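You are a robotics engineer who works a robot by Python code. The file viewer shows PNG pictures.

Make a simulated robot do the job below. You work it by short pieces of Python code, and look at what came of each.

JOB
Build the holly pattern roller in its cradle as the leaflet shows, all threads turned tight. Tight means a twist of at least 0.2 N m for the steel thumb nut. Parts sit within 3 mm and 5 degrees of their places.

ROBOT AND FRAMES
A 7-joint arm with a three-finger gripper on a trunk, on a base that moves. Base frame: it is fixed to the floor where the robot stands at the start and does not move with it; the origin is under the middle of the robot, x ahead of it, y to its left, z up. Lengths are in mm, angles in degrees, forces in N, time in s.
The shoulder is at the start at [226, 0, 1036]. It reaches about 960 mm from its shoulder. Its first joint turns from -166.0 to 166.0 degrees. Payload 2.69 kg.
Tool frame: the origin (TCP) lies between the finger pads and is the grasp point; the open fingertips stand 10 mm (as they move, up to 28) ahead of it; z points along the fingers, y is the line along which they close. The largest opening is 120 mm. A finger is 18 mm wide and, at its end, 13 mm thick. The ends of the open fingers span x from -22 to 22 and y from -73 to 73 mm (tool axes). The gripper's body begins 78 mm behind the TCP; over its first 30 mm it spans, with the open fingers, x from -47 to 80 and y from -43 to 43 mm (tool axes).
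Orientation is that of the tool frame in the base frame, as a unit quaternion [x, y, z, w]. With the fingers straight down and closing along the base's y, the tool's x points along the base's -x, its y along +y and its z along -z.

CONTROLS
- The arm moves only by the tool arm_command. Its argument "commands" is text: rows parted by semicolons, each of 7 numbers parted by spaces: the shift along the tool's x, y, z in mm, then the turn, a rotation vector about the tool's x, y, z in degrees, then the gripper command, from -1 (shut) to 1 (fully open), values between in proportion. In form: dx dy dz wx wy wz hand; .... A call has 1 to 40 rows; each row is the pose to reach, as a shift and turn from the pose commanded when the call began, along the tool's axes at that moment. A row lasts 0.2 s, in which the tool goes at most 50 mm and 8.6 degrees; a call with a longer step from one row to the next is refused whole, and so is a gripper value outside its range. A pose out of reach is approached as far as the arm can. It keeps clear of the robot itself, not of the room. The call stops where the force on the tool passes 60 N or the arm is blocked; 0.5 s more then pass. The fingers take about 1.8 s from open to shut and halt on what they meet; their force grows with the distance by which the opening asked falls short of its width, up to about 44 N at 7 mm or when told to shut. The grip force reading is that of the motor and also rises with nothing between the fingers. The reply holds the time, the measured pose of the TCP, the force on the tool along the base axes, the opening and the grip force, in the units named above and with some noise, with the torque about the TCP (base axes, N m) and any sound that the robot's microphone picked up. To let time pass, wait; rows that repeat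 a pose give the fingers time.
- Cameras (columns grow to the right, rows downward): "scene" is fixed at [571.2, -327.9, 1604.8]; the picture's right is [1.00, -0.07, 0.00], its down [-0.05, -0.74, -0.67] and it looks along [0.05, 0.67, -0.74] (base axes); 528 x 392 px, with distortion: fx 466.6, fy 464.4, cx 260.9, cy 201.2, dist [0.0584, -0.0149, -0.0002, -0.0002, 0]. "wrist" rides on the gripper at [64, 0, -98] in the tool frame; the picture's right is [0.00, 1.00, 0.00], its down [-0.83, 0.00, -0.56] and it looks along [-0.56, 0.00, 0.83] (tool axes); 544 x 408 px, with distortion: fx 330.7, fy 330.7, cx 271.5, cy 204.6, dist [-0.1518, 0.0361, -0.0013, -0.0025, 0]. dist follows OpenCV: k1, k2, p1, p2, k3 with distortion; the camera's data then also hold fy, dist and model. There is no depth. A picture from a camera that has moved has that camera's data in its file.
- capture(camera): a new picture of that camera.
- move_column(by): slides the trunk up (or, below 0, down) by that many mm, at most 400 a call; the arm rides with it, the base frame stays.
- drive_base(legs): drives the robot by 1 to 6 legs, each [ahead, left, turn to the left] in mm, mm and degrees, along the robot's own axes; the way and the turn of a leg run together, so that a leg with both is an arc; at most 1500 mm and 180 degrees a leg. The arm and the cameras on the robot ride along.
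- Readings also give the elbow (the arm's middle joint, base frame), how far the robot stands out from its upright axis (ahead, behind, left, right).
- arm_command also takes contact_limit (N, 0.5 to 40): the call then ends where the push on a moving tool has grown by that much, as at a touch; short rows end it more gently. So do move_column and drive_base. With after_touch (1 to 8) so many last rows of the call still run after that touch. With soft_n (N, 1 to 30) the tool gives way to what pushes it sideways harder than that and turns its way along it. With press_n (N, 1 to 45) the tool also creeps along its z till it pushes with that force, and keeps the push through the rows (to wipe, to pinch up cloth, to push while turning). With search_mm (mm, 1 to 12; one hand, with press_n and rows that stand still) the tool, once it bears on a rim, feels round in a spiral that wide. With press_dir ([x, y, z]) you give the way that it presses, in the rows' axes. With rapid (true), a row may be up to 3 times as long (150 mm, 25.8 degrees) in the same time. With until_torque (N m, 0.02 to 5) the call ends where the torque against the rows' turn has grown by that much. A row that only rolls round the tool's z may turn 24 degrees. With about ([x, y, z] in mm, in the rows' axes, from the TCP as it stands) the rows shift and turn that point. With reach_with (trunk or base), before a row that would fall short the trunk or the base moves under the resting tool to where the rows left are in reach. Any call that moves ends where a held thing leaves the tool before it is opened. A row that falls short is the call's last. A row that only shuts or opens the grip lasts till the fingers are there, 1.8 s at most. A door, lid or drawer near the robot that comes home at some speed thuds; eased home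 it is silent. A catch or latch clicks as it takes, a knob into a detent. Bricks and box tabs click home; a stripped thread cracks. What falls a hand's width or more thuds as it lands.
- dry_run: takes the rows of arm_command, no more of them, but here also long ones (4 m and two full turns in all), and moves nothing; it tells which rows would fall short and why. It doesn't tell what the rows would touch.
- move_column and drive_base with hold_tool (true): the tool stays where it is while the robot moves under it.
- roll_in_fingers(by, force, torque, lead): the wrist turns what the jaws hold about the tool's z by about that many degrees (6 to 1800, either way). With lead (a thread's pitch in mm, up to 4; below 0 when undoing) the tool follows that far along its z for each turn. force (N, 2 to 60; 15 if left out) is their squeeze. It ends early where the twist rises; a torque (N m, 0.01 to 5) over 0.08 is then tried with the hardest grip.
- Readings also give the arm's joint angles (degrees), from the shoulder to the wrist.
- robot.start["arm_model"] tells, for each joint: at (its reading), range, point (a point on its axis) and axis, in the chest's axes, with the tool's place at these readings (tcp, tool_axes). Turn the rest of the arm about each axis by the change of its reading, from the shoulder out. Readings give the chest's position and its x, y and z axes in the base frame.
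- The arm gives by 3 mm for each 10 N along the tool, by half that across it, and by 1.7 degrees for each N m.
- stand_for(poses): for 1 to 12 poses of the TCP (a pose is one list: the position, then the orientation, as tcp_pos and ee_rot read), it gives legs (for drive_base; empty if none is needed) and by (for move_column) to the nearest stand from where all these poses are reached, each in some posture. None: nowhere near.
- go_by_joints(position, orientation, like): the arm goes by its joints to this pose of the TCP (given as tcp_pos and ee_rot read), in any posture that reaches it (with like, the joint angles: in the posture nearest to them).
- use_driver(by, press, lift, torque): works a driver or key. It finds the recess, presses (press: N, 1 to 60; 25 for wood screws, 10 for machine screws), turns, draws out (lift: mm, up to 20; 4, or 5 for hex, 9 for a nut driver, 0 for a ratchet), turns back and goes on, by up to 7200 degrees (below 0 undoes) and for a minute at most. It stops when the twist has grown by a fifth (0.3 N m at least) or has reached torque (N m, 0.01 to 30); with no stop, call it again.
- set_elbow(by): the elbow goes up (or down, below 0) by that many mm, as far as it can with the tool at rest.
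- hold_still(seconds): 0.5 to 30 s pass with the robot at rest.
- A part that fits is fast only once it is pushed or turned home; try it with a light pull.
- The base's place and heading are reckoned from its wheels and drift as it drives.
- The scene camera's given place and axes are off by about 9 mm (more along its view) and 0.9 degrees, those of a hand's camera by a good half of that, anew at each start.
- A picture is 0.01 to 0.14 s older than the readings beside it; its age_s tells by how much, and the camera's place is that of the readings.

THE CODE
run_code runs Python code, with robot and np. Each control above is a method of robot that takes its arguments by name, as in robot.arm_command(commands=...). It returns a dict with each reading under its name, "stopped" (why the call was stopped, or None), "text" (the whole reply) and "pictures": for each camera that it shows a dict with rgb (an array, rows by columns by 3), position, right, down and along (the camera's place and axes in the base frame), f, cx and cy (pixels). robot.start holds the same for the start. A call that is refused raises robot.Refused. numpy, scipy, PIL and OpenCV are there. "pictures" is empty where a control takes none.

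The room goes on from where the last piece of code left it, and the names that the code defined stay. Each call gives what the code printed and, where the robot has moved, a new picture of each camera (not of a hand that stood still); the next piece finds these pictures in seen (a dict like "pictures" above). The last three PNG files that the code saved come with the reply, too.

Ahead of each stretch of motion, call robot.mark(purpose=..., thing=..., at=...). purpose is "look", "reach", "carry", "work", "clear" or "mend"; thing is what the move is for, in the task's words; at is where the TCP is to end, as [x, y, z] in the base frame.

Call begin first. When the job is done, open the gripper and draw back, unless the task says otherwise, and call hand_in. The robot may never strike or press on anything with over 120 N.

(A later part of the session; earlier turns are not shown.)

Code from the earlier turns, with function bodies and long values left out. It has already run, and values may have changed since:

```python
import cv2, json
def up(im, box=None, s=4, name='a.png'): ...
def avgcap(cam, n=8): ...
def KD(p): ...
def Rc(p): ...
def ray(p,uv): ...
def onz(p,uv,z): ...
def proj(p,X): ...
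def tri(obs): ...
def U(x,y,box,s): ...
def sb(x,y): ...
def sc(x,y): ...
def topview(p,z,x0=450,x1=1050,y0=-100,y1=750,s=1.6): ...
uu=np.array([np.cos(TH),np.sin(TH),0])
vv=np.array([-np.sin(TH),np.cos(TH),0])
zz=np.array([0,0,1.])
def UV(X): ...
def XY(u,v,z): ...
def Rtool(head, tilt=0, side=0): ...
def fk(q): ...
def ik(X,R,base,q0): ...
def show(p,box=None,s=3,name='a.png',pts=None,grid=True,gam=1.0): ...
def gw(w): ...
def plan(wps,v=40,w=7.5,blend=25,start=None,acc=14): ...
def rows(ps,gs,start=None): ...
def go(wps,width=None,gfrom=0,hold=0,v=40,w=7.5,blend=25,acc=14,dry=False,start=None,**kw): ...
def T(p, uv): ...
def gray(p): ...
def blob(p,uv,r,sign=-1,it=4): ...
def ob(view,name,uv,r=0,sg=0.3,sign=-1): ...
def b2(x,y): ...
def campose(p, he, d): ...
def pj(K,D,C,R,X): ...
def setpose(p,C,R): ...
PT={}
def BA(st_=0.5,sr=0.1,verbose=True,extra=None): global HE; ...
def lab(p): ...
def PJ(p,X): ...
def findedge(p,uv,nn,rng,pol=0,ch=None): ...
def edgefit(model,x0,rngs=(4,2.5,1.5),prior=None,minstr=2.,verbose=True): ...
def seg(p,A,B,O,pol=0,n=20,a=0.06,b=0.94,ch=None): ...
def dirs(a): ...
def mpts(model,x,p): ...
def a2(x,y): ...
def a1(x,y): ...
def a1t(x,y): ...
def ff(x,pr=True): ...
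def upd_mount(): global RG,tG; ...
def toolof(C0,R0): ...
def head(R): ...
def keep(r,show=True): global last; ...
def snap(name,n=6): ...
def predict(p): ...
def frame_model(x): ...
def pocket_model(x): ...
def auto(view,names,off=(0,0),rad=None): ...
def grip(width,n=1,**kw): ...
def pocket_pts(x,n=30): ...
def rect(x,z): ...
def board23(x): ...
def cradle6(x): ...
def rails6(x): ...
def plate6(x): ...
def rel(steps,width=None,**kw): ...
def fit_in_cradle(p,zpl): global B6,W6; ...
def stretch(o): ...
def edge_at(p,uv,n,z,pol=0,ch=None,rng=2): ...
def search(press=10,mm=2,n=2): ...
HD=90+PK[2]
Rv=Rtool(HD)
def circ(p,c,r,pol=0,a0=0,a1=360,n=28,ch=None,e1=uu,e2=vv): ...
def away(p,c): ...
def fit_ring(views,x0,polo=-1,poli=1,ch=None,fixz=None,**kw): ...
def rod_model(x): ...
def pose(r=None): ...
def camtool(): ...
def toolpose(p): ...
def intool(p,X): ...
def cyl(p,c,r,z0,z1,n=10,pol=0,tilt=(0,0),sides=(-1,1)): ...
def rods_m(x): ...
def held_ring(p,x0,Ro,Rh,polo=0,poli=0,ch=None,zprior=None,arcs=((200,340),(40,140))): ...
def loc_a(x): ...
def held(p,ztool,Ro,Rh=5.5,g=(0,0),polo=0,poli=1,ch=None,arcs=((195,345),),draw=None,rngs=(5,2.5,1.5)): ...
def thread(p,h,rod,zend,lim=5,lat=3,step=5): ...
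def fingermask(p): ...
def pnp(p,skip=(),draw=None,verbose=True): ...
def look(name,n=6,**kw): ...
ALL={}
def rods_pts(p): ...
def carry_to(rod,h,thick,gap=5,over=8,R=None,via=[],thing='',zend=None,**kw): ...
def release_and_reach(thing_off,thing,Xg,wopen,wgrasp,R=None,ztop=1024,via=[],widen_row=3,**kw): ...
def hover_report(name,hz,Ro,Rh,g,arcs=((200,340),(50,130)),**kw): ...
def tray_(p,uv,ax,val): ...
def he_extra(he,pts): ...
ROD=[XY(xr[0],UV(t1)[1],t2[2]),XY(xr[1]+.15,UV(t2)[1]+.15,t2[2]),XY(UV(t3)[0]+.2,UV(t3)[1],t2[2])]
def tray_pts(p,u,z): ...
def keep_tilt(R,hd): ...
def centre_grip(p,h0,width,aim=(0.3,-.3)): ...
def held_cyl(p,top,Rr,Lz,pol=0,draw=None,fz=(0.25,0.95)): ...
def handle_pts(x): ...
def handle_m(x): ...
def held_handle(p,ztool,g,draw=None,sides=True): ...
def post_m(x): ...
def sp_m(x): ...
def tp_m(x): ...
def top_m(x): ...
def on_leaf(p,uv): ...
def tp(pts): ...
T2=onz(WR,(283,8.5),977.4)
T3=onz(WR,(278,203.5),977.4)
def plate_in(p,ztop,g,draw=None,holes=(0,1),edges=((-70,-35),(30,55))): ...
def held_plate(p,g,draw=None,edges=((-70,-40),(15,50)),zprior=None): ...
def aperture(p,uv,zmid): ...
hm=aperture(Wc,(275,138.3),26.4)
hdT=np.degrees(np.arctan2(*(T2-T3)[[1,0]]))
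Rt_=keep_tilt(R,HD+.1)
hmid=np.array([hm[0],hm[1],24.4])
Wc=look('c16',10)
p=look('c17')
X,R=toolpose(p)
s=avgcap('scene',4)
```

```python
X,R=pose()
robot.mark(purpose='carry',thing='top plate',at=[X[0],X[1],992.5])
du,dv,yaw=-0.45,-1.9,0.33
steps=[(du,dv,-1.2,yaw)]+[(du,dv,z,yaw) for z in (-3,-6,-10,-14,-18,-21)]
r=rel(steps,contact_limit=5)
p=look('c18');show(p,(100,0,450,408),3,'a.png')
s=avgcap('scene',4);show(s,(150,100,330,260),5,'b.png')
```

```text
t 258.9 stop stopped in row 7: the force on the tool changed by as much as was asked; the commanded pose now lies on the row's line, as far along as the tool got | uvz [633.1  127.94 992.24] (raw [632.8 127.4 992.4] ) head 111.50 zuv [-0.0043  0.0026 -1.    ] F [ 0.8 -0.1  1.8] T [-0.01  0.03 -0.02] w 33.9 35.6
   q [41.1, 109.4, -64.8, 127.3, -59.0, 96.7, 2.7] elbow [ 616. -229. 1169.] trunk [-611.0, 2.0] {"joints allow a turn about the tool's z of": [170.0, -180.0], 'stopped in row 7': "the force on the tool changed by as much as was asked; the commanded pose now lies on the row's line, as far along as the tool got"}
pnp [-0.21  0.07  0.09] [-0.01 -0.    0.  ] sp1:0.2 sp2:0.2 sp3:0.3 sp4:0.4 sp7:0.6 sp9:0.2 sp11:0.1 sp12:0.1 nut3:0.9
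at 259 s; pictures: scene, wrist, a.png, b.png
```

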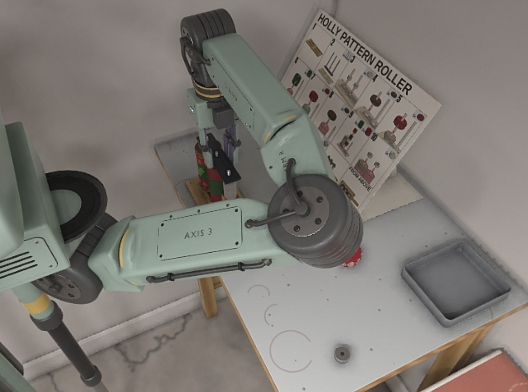

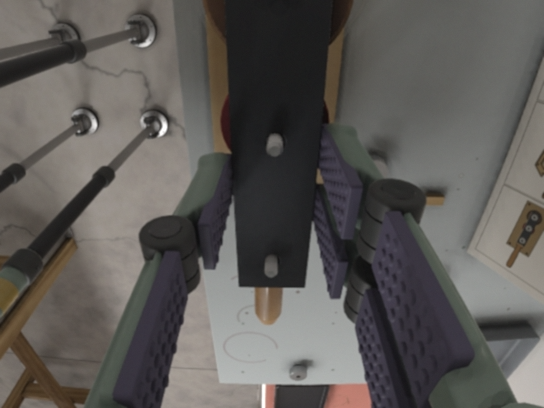

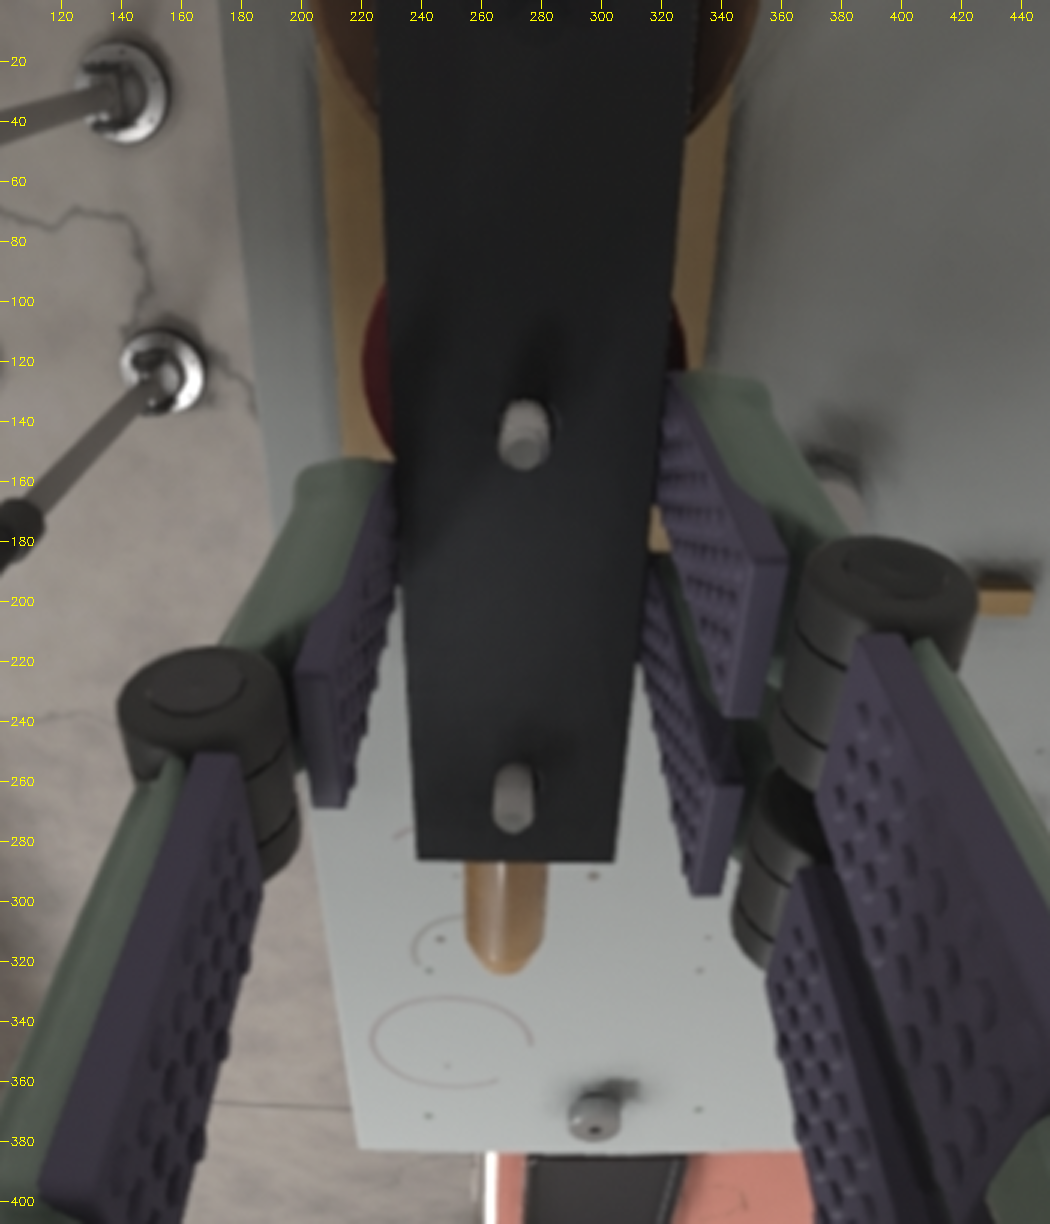

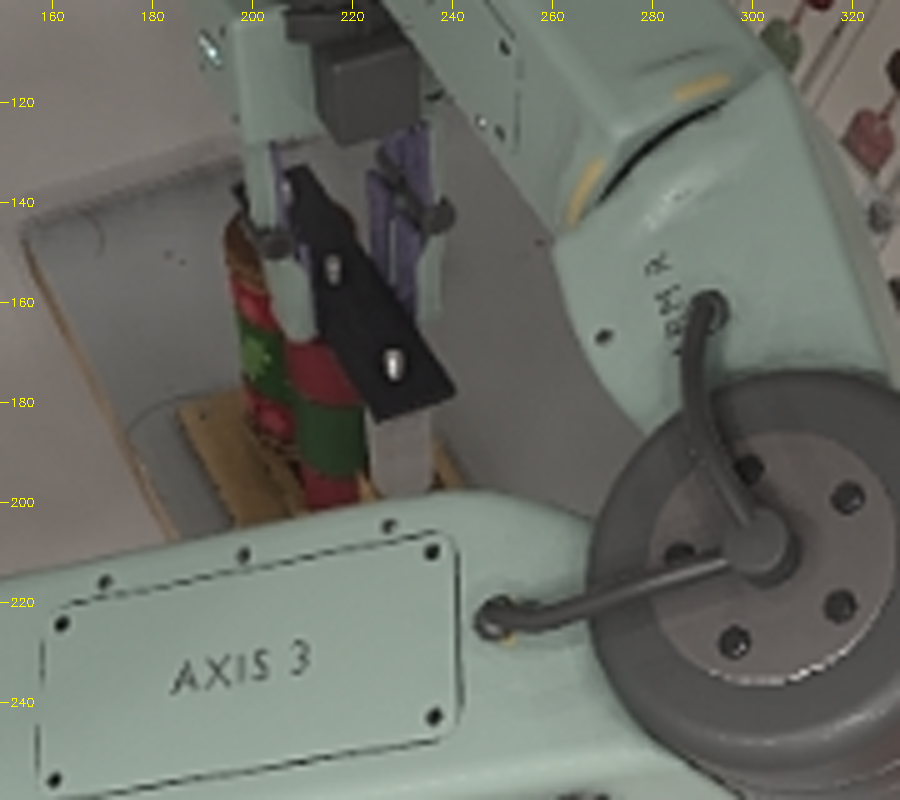

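```python
print(list(ALL.keys()))
print({k:UV(v).round(1) for k,v in PT.items() if 'nut' in k})
from PIL import Image
def best_views(X,n=8):
    o=[]
    for k,p in ALL.items():
        try:
            uv=PJ(p,X[None])[0]
        except Exception as e:
            continue
        d=np.linalg.norm(X-np.array(p['position']))
        if 10<uv[0]<534 and 10<uv[1]<398 and (X-np.array(p['position']))@np.array(p['along'])>0: o.append((round(d),k,uv.round(0).tolist()))
    return sorted(o)[:n]
for nm,X in [('nut1',XY(724.6,294,836)),('nut2',XY(720,63,836)),('nut3',XY(673.5,-271,836))]:
    print(nm,best_views(X,14))
```

```text
['c2', 'a3', 'b3', 'c3', 'a4', 'b4', 'c4', 'a5', 'b5', 'c5', 'a6', 'b6', 'c6', 'a1', 'b1', 'd1', 'e1', 'a2', 'w5', 'w7', 'w8', 'w9', 'a7', 'b7', 'c7', 'a8', 'b8', 'c8', 'a9', 'b9', 'c9', 'a10', 'b10', 'c10', 'a11', 'b11', 'c11', 'a12', 'b12', 'c12', 'a13', 'b13', 'c13', 'a14', 'b14', 'c14', 'a15', 'b15', 'c15', 'r15', 'p1', 'a16', 'b16', 'l16', 'c16', 'c17', 'c18']
{'nut3': array([ 673.3, -271.2,  835.7]), 'nut1': array([724.6, 294. , 836.2])}
nut1 [(132, 'a11', [414.0, 182.0]), (133, 'b11', [414.0, 182.0]), (158, 'a9', [148.0, 147.0]), (158, 'b9', [143.0, 141.0]), (194, 'a15', [222.0, 244.0]), (195, 'b15', [221.0, 241.0]), (212, 'a7', [182.0, 357.0]), (212, 'b7', [182.0, 356.0])]
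nut2 [(152, 'a2', [267.0, 276.0]), (172, 'a4', [128.0, 283.0]), (172, 'b4', [134.0, 282.0]), (184, 'b1', [259.0, 333.0]), (186, 'a1', [260.0, 333.0]), (235, 'w5', [394.0, 251.0]), (258, 'w7', [389.0, 294.0]), (258, 'w8', [392.0, 296.0]), (258, 'w9', [392.0, 297.0]), (262, 'a5', [228.0, 377.0]), (262, 'b5', [228.0, 376.0]), (268, 'r15', [390.0, 125.0]), (269, 'd1', [388.0, 304.0]), (270, 'e1', [388.0, 304.0])]
nut3 [(145, 'a14', [44.0, 146.0]), (145, 'b14', [44.0, 147.0]), (208, 'a6', [58.0, 307.0]), (208, 'b6', [58.0, 306.0]), (218, 'a13', [281.0, 283.0]), (218, 'b13', [281.0, 283.0]), (242, 'b3', [247.0, 390.0]), (243, 'a3', [248.0, 391.0]), (401, 'l16', [444.0, 392.0]), (482, 'r15', [303.0, 367.0]), (493, 'c14', [300.0, 342.0]), (521, 'c15', [299.0, 324.0]), (522, 'c13', [298.0, 323.0]), (527, 'c18', [298.0, 376.0])]
at 259 s; pictures: none, as the robot has not moved
```

```python
def tiles(lst,name,half=22,S=300,gam=.8,ptsf=None):
    ims=[]
    for k,X in lst:
        p=ALL[k];uv=PJ(p,X[None])[0];dep=(X-np.array(p['position']))@np.array(p['along']);r=half*p['f']/dep
        box=(uv[0]-r,uv[1]-r,uv[0]+r,uv[1]+r)
        s=max(int(S/(2*r)),2)
        o=show(p,box,s,None,pts=None if ptsf is None else ptsf(p,X),gam=gam)
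        t=np.zeros((S+20,S+20,3),np.uint8);h,w=min(o.shape[0],S+20),min(o.shape[1],S+20);t[:h,:w]=o[:h,:w]
        cv2.putText(t,k,(S-40,S),0,.6,(255,0,0),2);ims.append(t)
    while len(ims)%4: ims.append(np.zeros_like(ims[0]))
    Image.fromarray(np.vstack([np.hstack(ims[i:i+4]) for i in range(0,len(ims),4)])).save(name)
N1,N2,N3=XY(724.6,294,836),XY(720,63,836),XY(673.5,-271,836)
tiles([(k,N1) for k in ['a11','a9','a15','a7']]+[(k,N2) for k in ['a2','a4','b1','r15']]+[(k,N3) for k in ['a14','a6','a13','b3']],'a.png',half=24)
```

```text
at 259 s; pictures: a.png
```

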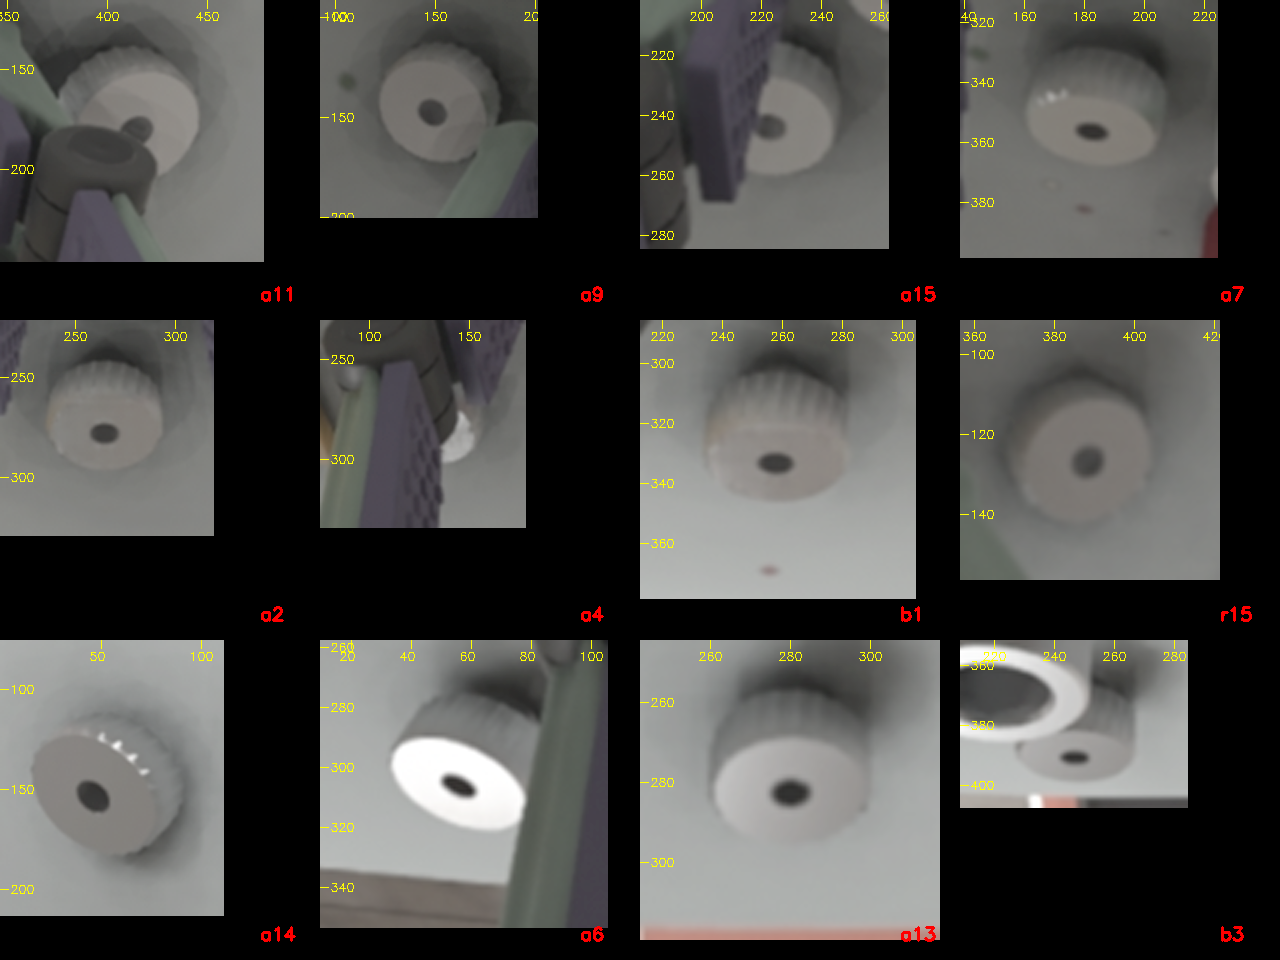

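```python
NP={}
for nm,X,ks in [('nut1',N1,['a9','b9','a7','b7']),('nut2',N2,['a2','b1','a1','r15','c13','c14','c15']),('nut3',N3,['a14','b14','a6','b6','a13','b13','b3'])]:
    obs=[]
    for k in ks:
        p=ALL[k];uv=PJ(p,X[None])[0];dep=(X-np.array(p['position']))@np.array(p['along'])
        c,s_=blob(p,uv,3.2*p['f']/dep+1,it=8)
        print(nm,k,c.round(1),round(s_,1),UV(onz(p,c,836)).round(2));obs.append((p,c))
    NP[nm]=obs
```

```text
nut1 a9 [148.7 147.9] 50.7 [725.   294.04 836.  ]
nut1 b9 [143.7 141.6] 51.6 [724.99 294.02 836.  ]
nut1 a7 [182.5 356.5] 68.6 [724.51 294.06 836.  ]
nut1 b7 [182.5 356.4] 69.2 [724.59 294.1  836.  ]
nut2 a2 [264.8 278.3] 64.0 [718.98  61.82 836.  ]
nut2 b1 [257.8 333.3] 75.0 [719.11  62.49 836.  ]
nut2 a1 [257.2 334.9] 73.6 [718.56  60.97 836.  ]
nut2 r15 [388.6 127.1] 47.2 [719.06  61.54 836.  ]
nut2 c13 [362.9 100.5] 35.3 [718.76  61.48 836.  ]
nut2 c14 [375.2 104.3] 35.6 [719.23  61.44 836.  ]
nut2 c15 [364.5 100.6] 34.4 [718.73  61.49 836.  ]
nut3 a14 [ 46.2 153.8] 73.5 [ 674.3  -267.84  836.  ]
nut3 b14 [ 47.5 153.8] 72.9 [ 673.69 -268.19  836.  ]
nut3 a6 [ 55.8 306.2] 209.4 [ 671.97 -270.91  836.  ]
nut3 b6 [ 55.8 306.1] 204.7 [ 672.34 -270.84  836.  ]
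nut3 a13 [280.2 282.8] 115.5 [ 673.22 -270.82  836.  ]
nut3 b13 [280.2 282.7] 117.2 [ 673.22 -270.82  836.  ]
nut3 b3 [246.8 390.8] 86.8 [ 673.06 -271.57  836.  ]
at 259 s; pictures: none, as the robot has not moved
```

```python
N2=XY(719.0,61.6,836);N1=XY(724.8,294.05,836);N3=XY(673.2,-270.9,836)
def cylpts(p,X):
    t=np.radians(np.arange(0,360,20))[:,None];O=np.cos(t)*uu+np.sin(t)*vv
    return PJ(p,np.r_[X+13*O,X+13*O-zz*16.4])
tiles([('a7',N1),('b1',N2),('a13',N3),('a6',N3),('a2',N2),('a11',N1),('b3',N3),('c18',N3)],'a.png',half=24,ptsf=cylpts)
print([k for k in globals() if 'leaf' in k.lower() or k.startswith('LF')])
import os;print([f for f in os.listdir('.') if f.endswith('.png')])
```

```text
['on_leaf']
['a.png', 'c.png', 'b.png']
at 259 s; pictures: a.png
```

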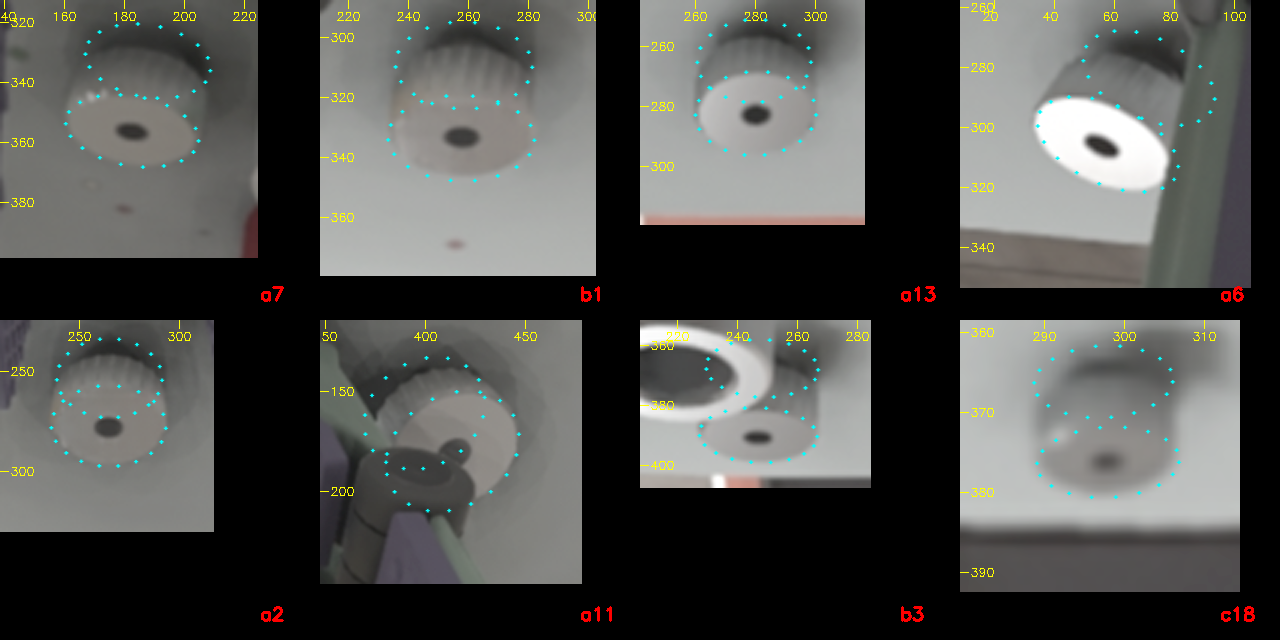

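```python
Xg=XY(719.0,61.6,851)
X,R0=pose()
ps=go([(np.r_[X[:2],1022],R0),(XY(719,61.6,1008),Rv),(Xg,Rv)],width=42,gfrom=3,v=44,acc=12,blend=34,dry=True)
for P,R in ps: print(UV(P).round(1),round(head(R),1))
```

```text
10 every row is in reach
[ 634.   127.3 1002.1] 111.5
[ 639.9  122.7 1015.7] 111.5
[ 662.1  105.5 1017.2] 111.4
[ 693.9   81.  1011.9] 111.4
[716.5  63.6 996.3] 111.3
[719.   61.6 958.4] 111.3
[719.   61.6 917.6] 111.3
[719.   61.6 884.3] 111.3
[719.   61.6 862.1] 111.3
[719.   61.6 851. ] 111.3
at 259 s; pictures: scene, wrist
```

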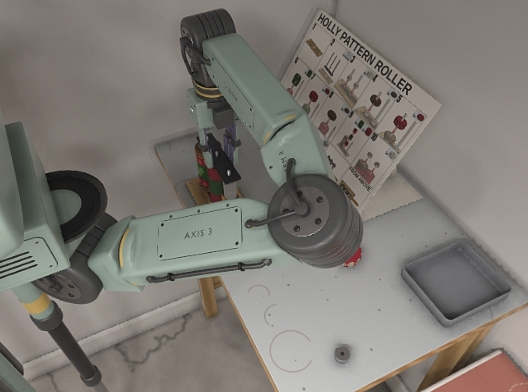

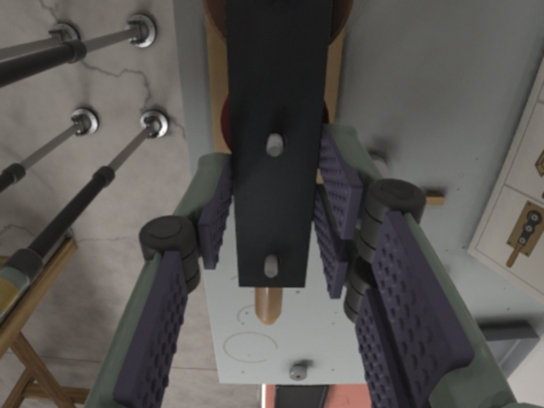

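```python
p=ALL['c18']
print(UV(onz(p,(274.3,150),977.4)),UV(onz(p,(271,270.5),977.4)))
r=release_and_reach('top plate','steel thumb nut',Xg,44,44,ztop=1022,via=[(XY(719,61.6,1008),Rv)])
p=look('a19');show(p,(130,0,420,320),3,'a.png',pts=cylpts(p,N2))
```

```text
[632.01490718 143.4354397  977.4       ] [631.32141926  84.63275406 977.4       ]
t 259.7 stop None | uvz [633.07 127.88 992.25] (raw [632.8 127.3 992.4] ) head 111.50 zuv [-0.0044  0.0025 -1.    ] F [0.3 0.2 0.1] T [-0.    0.04  0.01] w 44.4 0.0
   q [41.1, 109.4, -64.8, 127.3, -59.0, 96.7, 2.7] elbow [ 616. -229. 1169.] trunk [-611.0, 2.0] {"joints allow a turn about the tool's z of": [170.0, -180.0]}
t 262.2 stop None | uvz [718.97  61.13 851.67] (raw [719.4  61.1 852.1] ) head 111.63 zuv [ 0.0046 -0.0002 -1.    ] F [1.  0.7 0.3] T [-0.01 -0.03  0.  ] w 44.4 0.1
   q [49.7, 98.6, -85.5, 126.2, -80.6, 88.5, -13.0] elbow [ 599. -281. 1091.] trunk [-611.0, 2.0] {"joints allow a turn about the tool's z of": [190.0, -160.0]}
pnp [ 0.32 -0.86 -0.05] [-0.   -0.    0.01] sp3:0.5 sp5:0.2 sp6:0.0 sp7:0.1 sp10:0.3 sp11:0.0 sp12:0.1
at 262 s; pictures: scene, wrist, b.png, a.png
```

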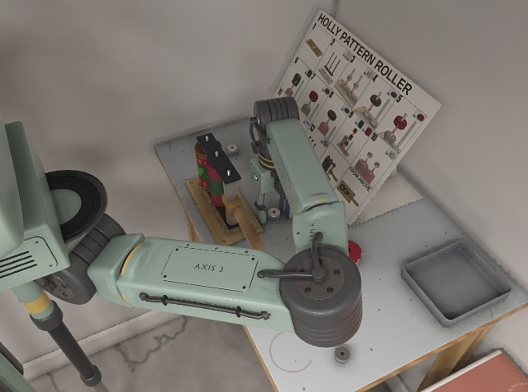

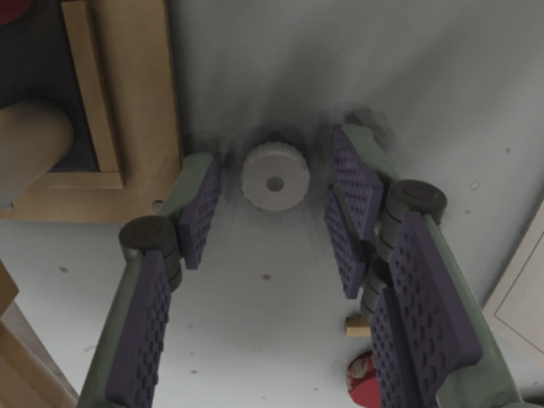

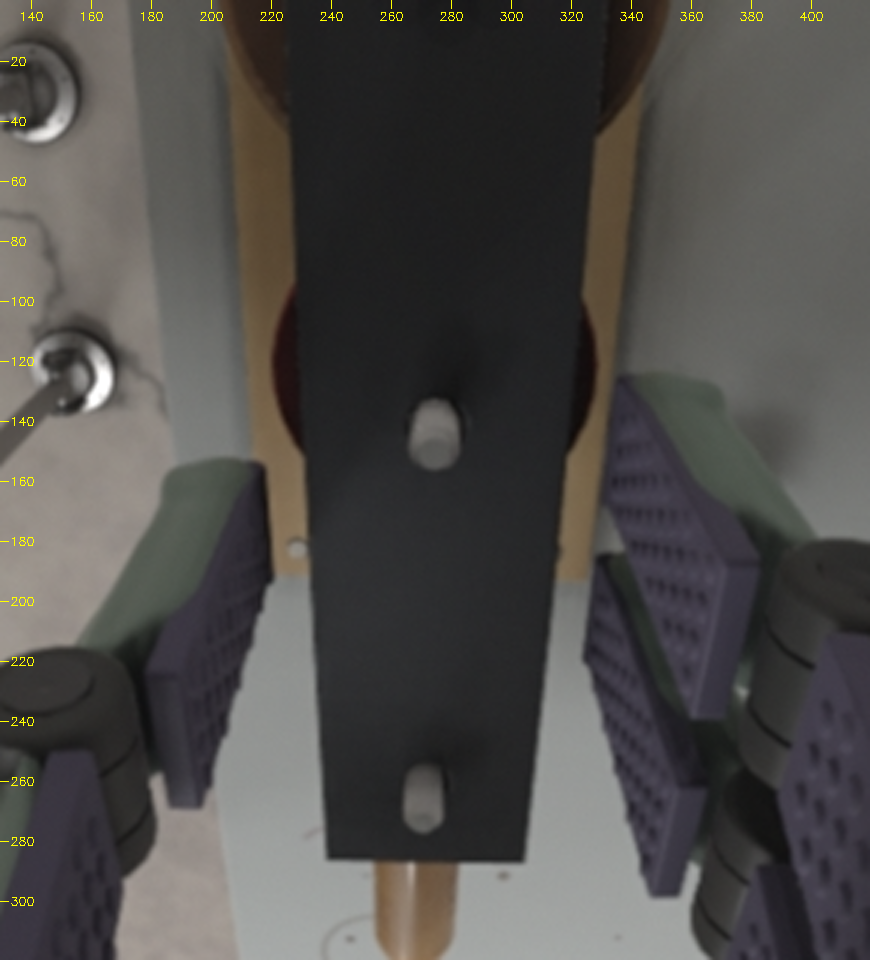

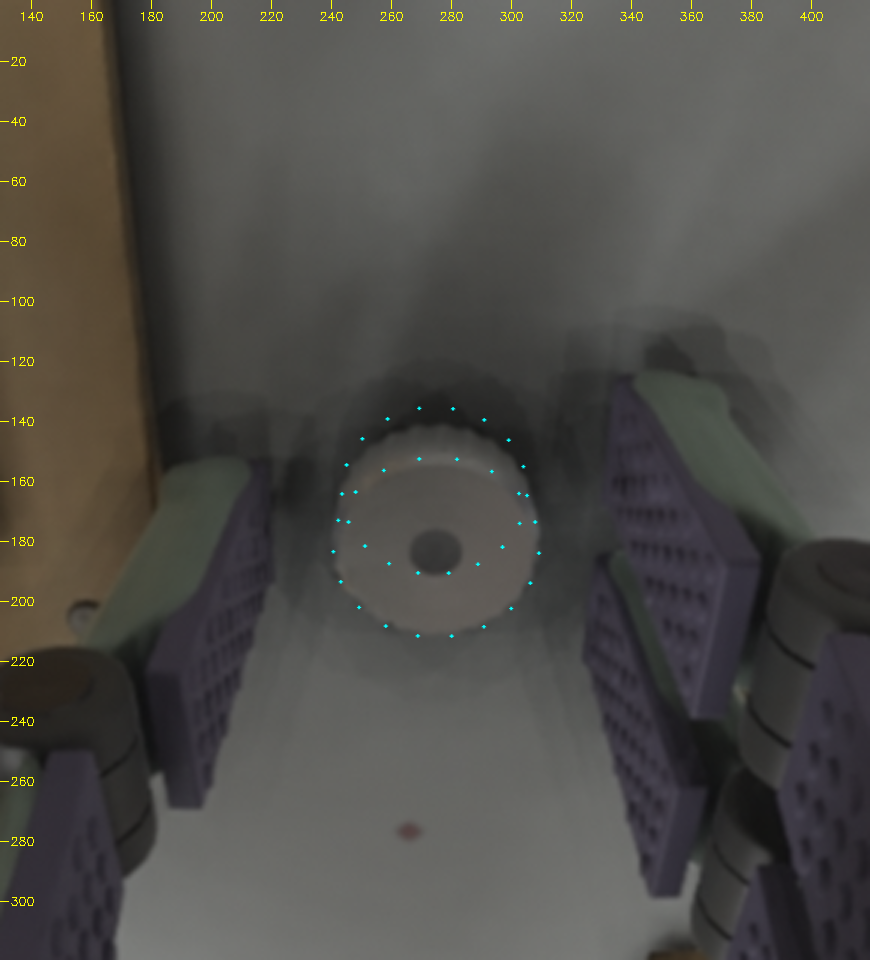

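```python
def nut_in_tool(p,ztool,g=(0,0),draw=None):
    X,R=toolpose(p);e1=-R[:,1];e2=R[:,0]
    def m(x):
        c=X+R@np.array([x[0],x[1],ztool]);return [circ(p,c,x[2],1,n=40,e1=e1,e2=e2)]
    x=edgefit(m,[*g,3.2],rngs=(4,2.5,1.5))
    if draw:
        uv=mpts(m,x,p);show(p,(uv[:,0].min()-45,uv[:,1].min()-55,uv[:,0].max()+45,uv[:,1].max()+45),7,draw,pts=uv,gam=.7)
    return np.array([x[0],x[1],ztool])
p=ALL['a19'];X,R=toolpose(p);g=intool(p,N2);print(UV(X),g)
h0=nut_in_tool(p,g[2],g[:2],'a.png');print(h0)
c,_=blob(p,(275,184),9,it=8)
print(tri([(p,c)]+[o for o in NP['nut2'] if o[0] is not ALL['a1']]));print(UV(tri([(p,c)]+[o for o in NP['nut2'] if o[0] is not ALL['a1']])[0]))
```

```text
[719.30520838  60.26197255 851.63360031] [ 1.34050546 -0.38681819 15.63158166]
fit [ 1.29 -0.45  3.31] sd [0.03 0.03 0.02] med|r| 0.06 n 40 / 40
[ 1.28664214 -0.4504843  15.63158166]
(array([643.7324346 , 326.22245745, 835.45424865]), [array([ 0.3, -0.4]), array([ 0.2, -0.1]), array([-0. ,  0.4]), array([-0.3,  0. ]), array([0.2, 0. ]), array([-0.4, -0.1]), array([0.2, 0. ])])
[719.06340351  61.32178115 835.45424865]
at 262 s; pictures: a.png
```

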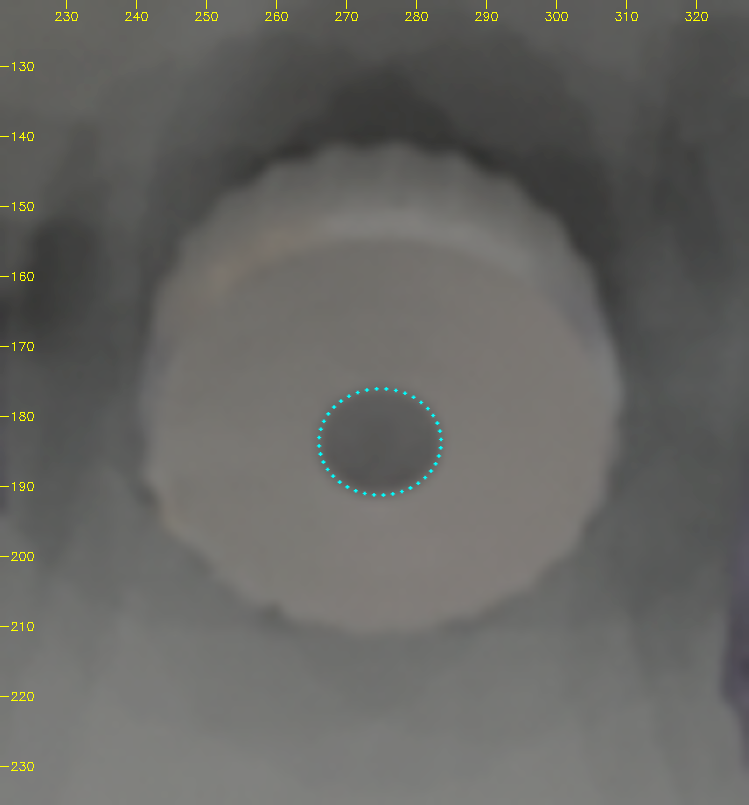

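```python
p=ALL['a19'];X,R=toolpose(p);h0=nut_in_tool(p,X[2]-835.6,(1,-.4))
d=UV(R@np.array([h0[0]-0.1,h0[1]+0.2,0]));print(d)
r=rel([(d[0],d[1],-0.6,0,40),(d[0],d[1],-0.6,0,20),(d[0],d[1],-0.6,0,20)])
p=look('b19');X,R=toolpose(p);print(UV(X));h=nut_in_tool(p,X[2]-835.6,(0,0),'a.png');print(h)
```

```text
fit [ 1.06 -0.44  3.32] sd [0.03 0.03 0.02] med|r| 0.06 n 40 / 40
[-0.23567008  0.95996892 -0.00140332]
t 263.4 stop None | uvz [718.39  62.47 852.05] (raw [719.   61.5 851.6] ) head 111.58 zuv [ 0.0033 -0.0005 -1.    ] F [-0.3 -0.3 -0. ] T [-0.02 -0.02 -0.02] w 24.8 25.0
   q [49.5, 98.6, -85.6, 126.3, -80.6, 88.5, -12.8] elbow [ 603. -283. 1089.] trunk [-611.0, 2.0] {"joints allow a turn about the tool's z of": [190.0, -160.0]}
pnp [ 0.37 -0.57 -0.57] [ 0.02 -0.03  0.02] sp3:0.4 sp5:0.1 sp6:0.1 sp9:0.4 sp10:0.4 sp11:0.1 sp12:0.1
[718.82602277  61.91059126 851.47675779]
fit [-0.38 -0.14  3.32] sd [0.03 0.03 0.02] med|r| 0.06 n 40 / 40
[-0.37567928 -0.13986672 15.87675779]
at 263 s; pictures: scene, wrist, a.png
```

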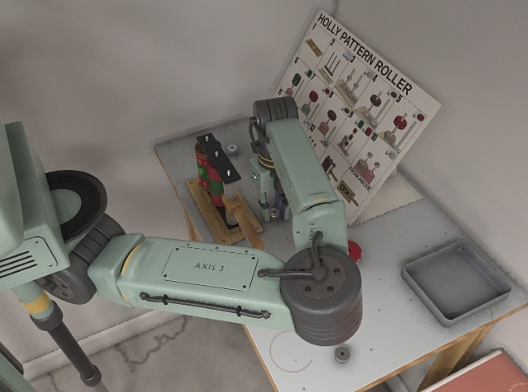

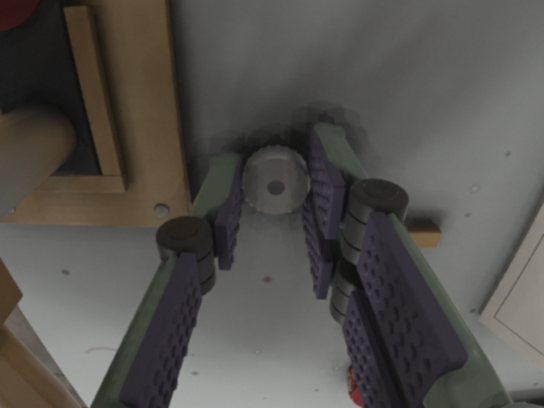

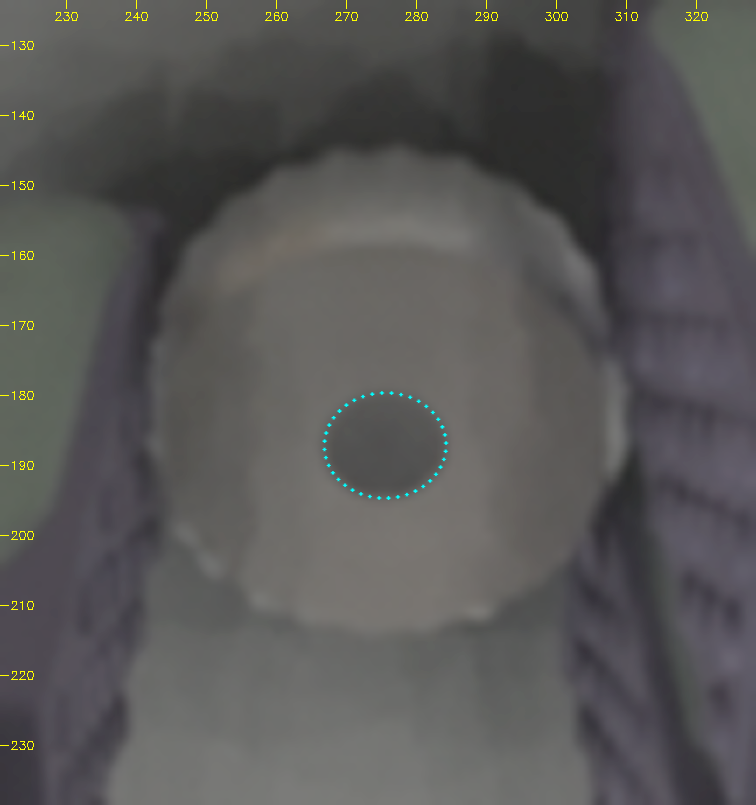

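```python
hN=h.copy()
T2n=XY(631.9,143.4,977.4)
r=carry_to(T2n,hN,16,gap=4,over=8,thing='steel thumb nut',zend=1007)
p=look('c19');X,R=toolpose(p);h=nut_in_tool(p,hN[2],hN[:2]);print('hole',UV(X+R@h),'tool',UV(X),head(R))
show(p,(150,0,400,408),3,'a.png',pts=PJ(p,np.array([XY(632.2,196.1,977.4),T2n,XY(631.2,82.8,977.4)])))
```

```text
t 265.9 stop None | uvz [ 631.45  143.63 1012.33] (raw [ 631.6  143.7 1012.4] ) head 110.92 zuv [ 0.001  -0.0008 -1.    ] F [-0.2 -0.3 -0.2] T [ 0.01  0.04 -0.04] w 24.8 24.3
   q [38.2, 111.6, -63.9, 124.3, -57.3, 97.5, 4.1] elbow [ 623. -212. 1182.] trunk [-611.0, 2.0] {"joints allow a turn about the tool's z of": [170.0, -180.0]}
pnp [0.61 0.2  0.06] [ 0.04 -0.02  0.08] sp1:0.3 sp2:0.2 sp3:0.1 sp6:0.6 sp9:0.2 sp11:0.2 sp12:0.2 nut3:0.7
fit [-0.35 -0.13  3.26] sd [0.03 0.03 0.02] med|r| 0.04 n 40 / 40
hole [632.08826351 143.52537701 996.49259932] tool [ 632.19788721  143.87993094 1012.36944749] 110.99074409639788
at 266 s; pictures: scene, wrist, a.png
```

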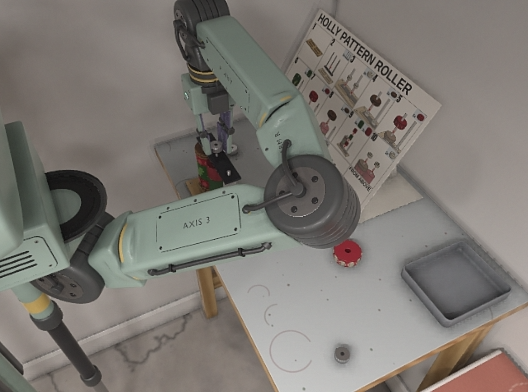

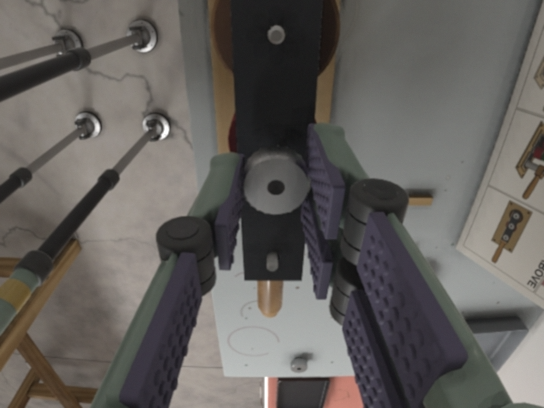

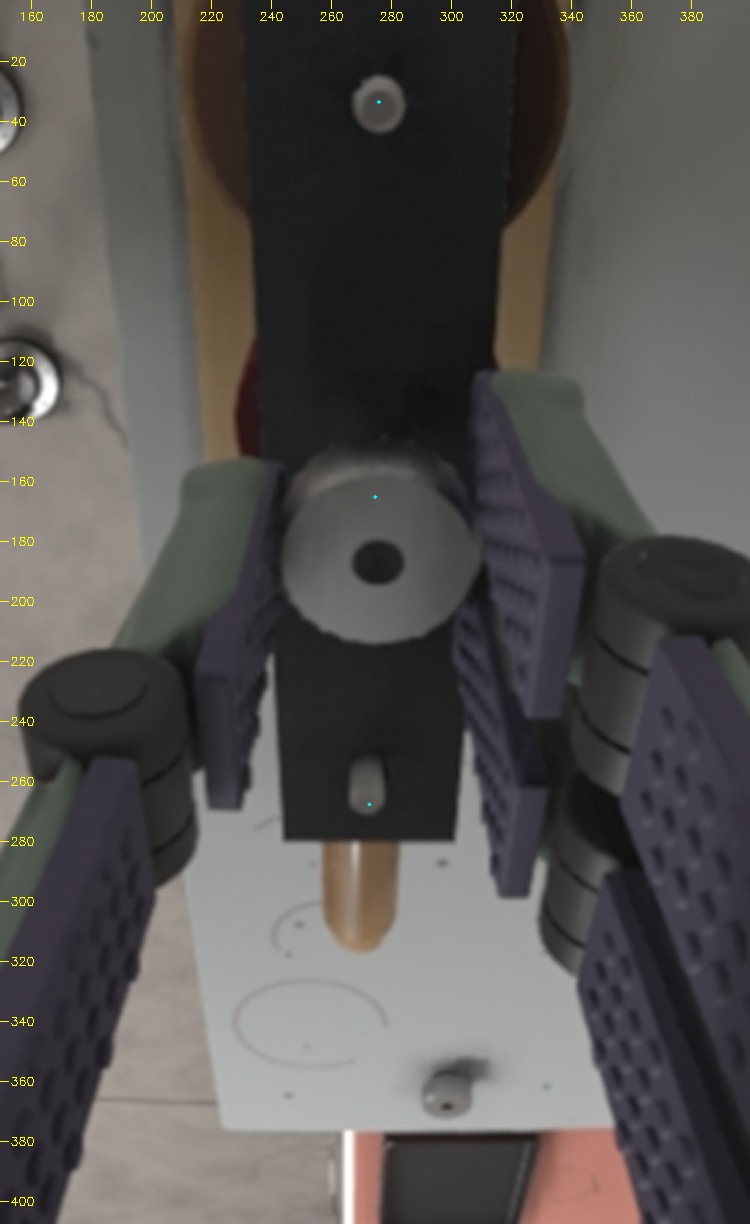

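```python
p=ALL['c19']
def tipfit(p,X,R0=2.0,draw=None):
    # flat end of the chamfered tip
    def m(x): return [circ(p,XY(x[0],x[1],UV(X)[2]),x[2],0,n=30)]
    x=edgefit(m,[*UV(X)[:2],R0],rngs=(2,1.2,1),minstr=.5)
    if draw:
        uv=mpts(m,x,p);show(p,(uv[:,0].min()-15,uv[:,1].min()-20,uv[:,0].max()+15,uv[:,1].max()+15),14,draw,pts=uv,gam=.7)
    return XY(x[0],x[1],UV(X)[2])
A=tipfit(p,onz(p,(276,34.8),977.4),2.1,'a.png');B=onz(p,(272.2,266.3),977.4)
show(p,(250,240,295,290),14,'b.png',gam=.7,pts=PJ(p,B[None]))
print(UV(A),UV(B),np.linalg.norm(A-B))
M=A+(B-A)/np.linalg.norm(A-B)*52.5;print(UV(M))
```

```text
fit [632.24 195.49   1.94] sd [0.03 0.03 0.02] med|r| 0.07 n 30 / 30
[632.24196272 195.4899366  977.4       ] [630.94459471  83.80168128 977.4       ] 111.69579016223764
[631.63216516 142.99347817 977.4       ]
at 266 s; pictures: a.png, b.png
```

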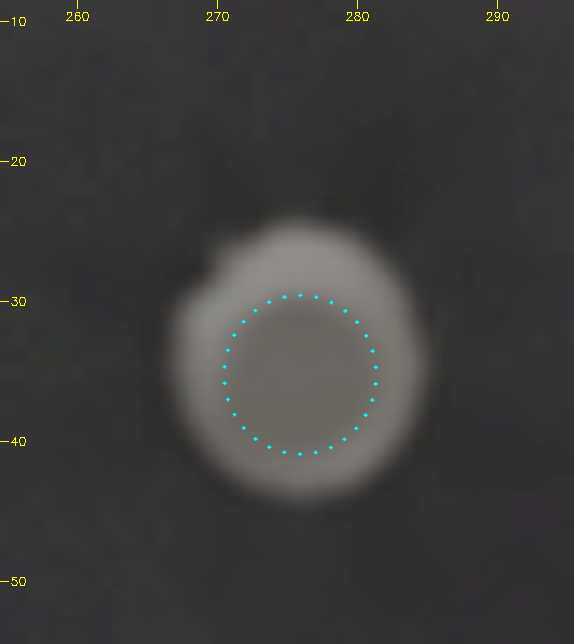

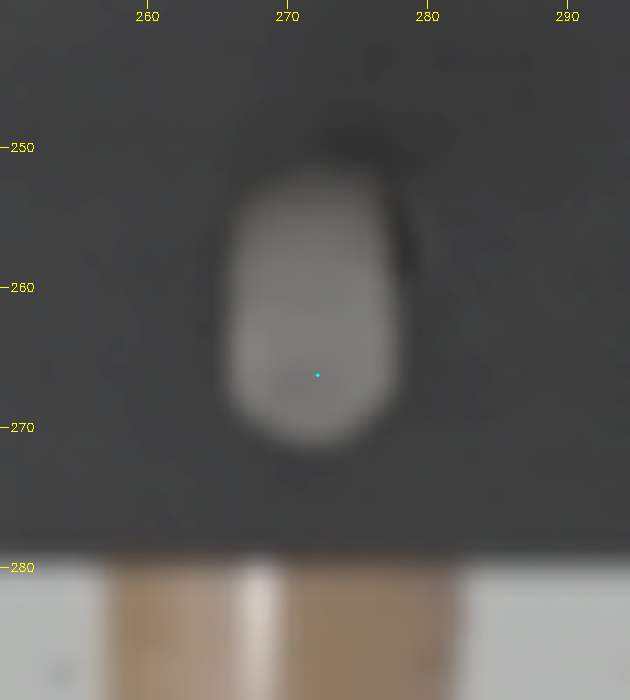

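```python
X,R=toolpose(p);d=UV(M-(X+R@h))[:2];print(d)
r=rel([(d[0],d[1],z) for z in (-1,-2.5,-4,-5.5,-7,-8.5,-10,-11.5)],contact_limit=4)
p=look('d19');X,R=toolpose(p);h2=nut_in_tool(p,hN[2],hN[:2]);print('hole',UV(X+R@h2),'tool',UV(X),head(R),'nut bottom',X[2]-31.9)
show(p,(150,0,400,408),3,'a.png')
s=avgcap('scene',4);show(s,(170,110,270,210),9,'b.png')
```

```text
[-0.45609835 -0.53189883]
t 267.7 stop stopped in row 7: the force on the tool changed by as much as was asked; the commanded pose now lies on the row's line, as far along as the tool got | uvz [ 632.41  143.78 1005.85] (raw [ 631.4  144.2 1005.7] ) head 111.06 zuv [-0.     -0.0003 -1.    ] F [ 0.4 -0.6  0.7] T [-0.07 -0.01  0.01] w 24.8 24.1
   q [38.3, 111.2, -64.6, 125.0, -58.0, 96.9, 4.2] elbow [ 622. -211. 1180.] trunk [-612.0, 2.0] {"joints allow a turn about the tool's z of": [170.0, -180.0], 'stopped in row 7': "the force on the tool changed by as much as was asked; the commanded pose now lies on the row's line, as far along as the tool got"}
pnp [ 0.04 -0.02 -0.73] [0.03 0.03 0.01] sp1:0.1 sp2:0.2 sp4:0.5 sp7:0.8 sp9:0.2 sp11:0.2 sp12:0.1 nut3:0.5
fit [-0.35 -0.12  3.27] sd [0.03 0.03 0.02] med|r| 0.05 n 40 / 40
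hole [632.29973525 143.47832225 989.20992825] tool [ 632.4345523   143.81918293 1005.08677148] 111.06870661279525 nut bottom 973.1867714822006
at 268 s; pictures: scene, wrist, a.png, b.png
```

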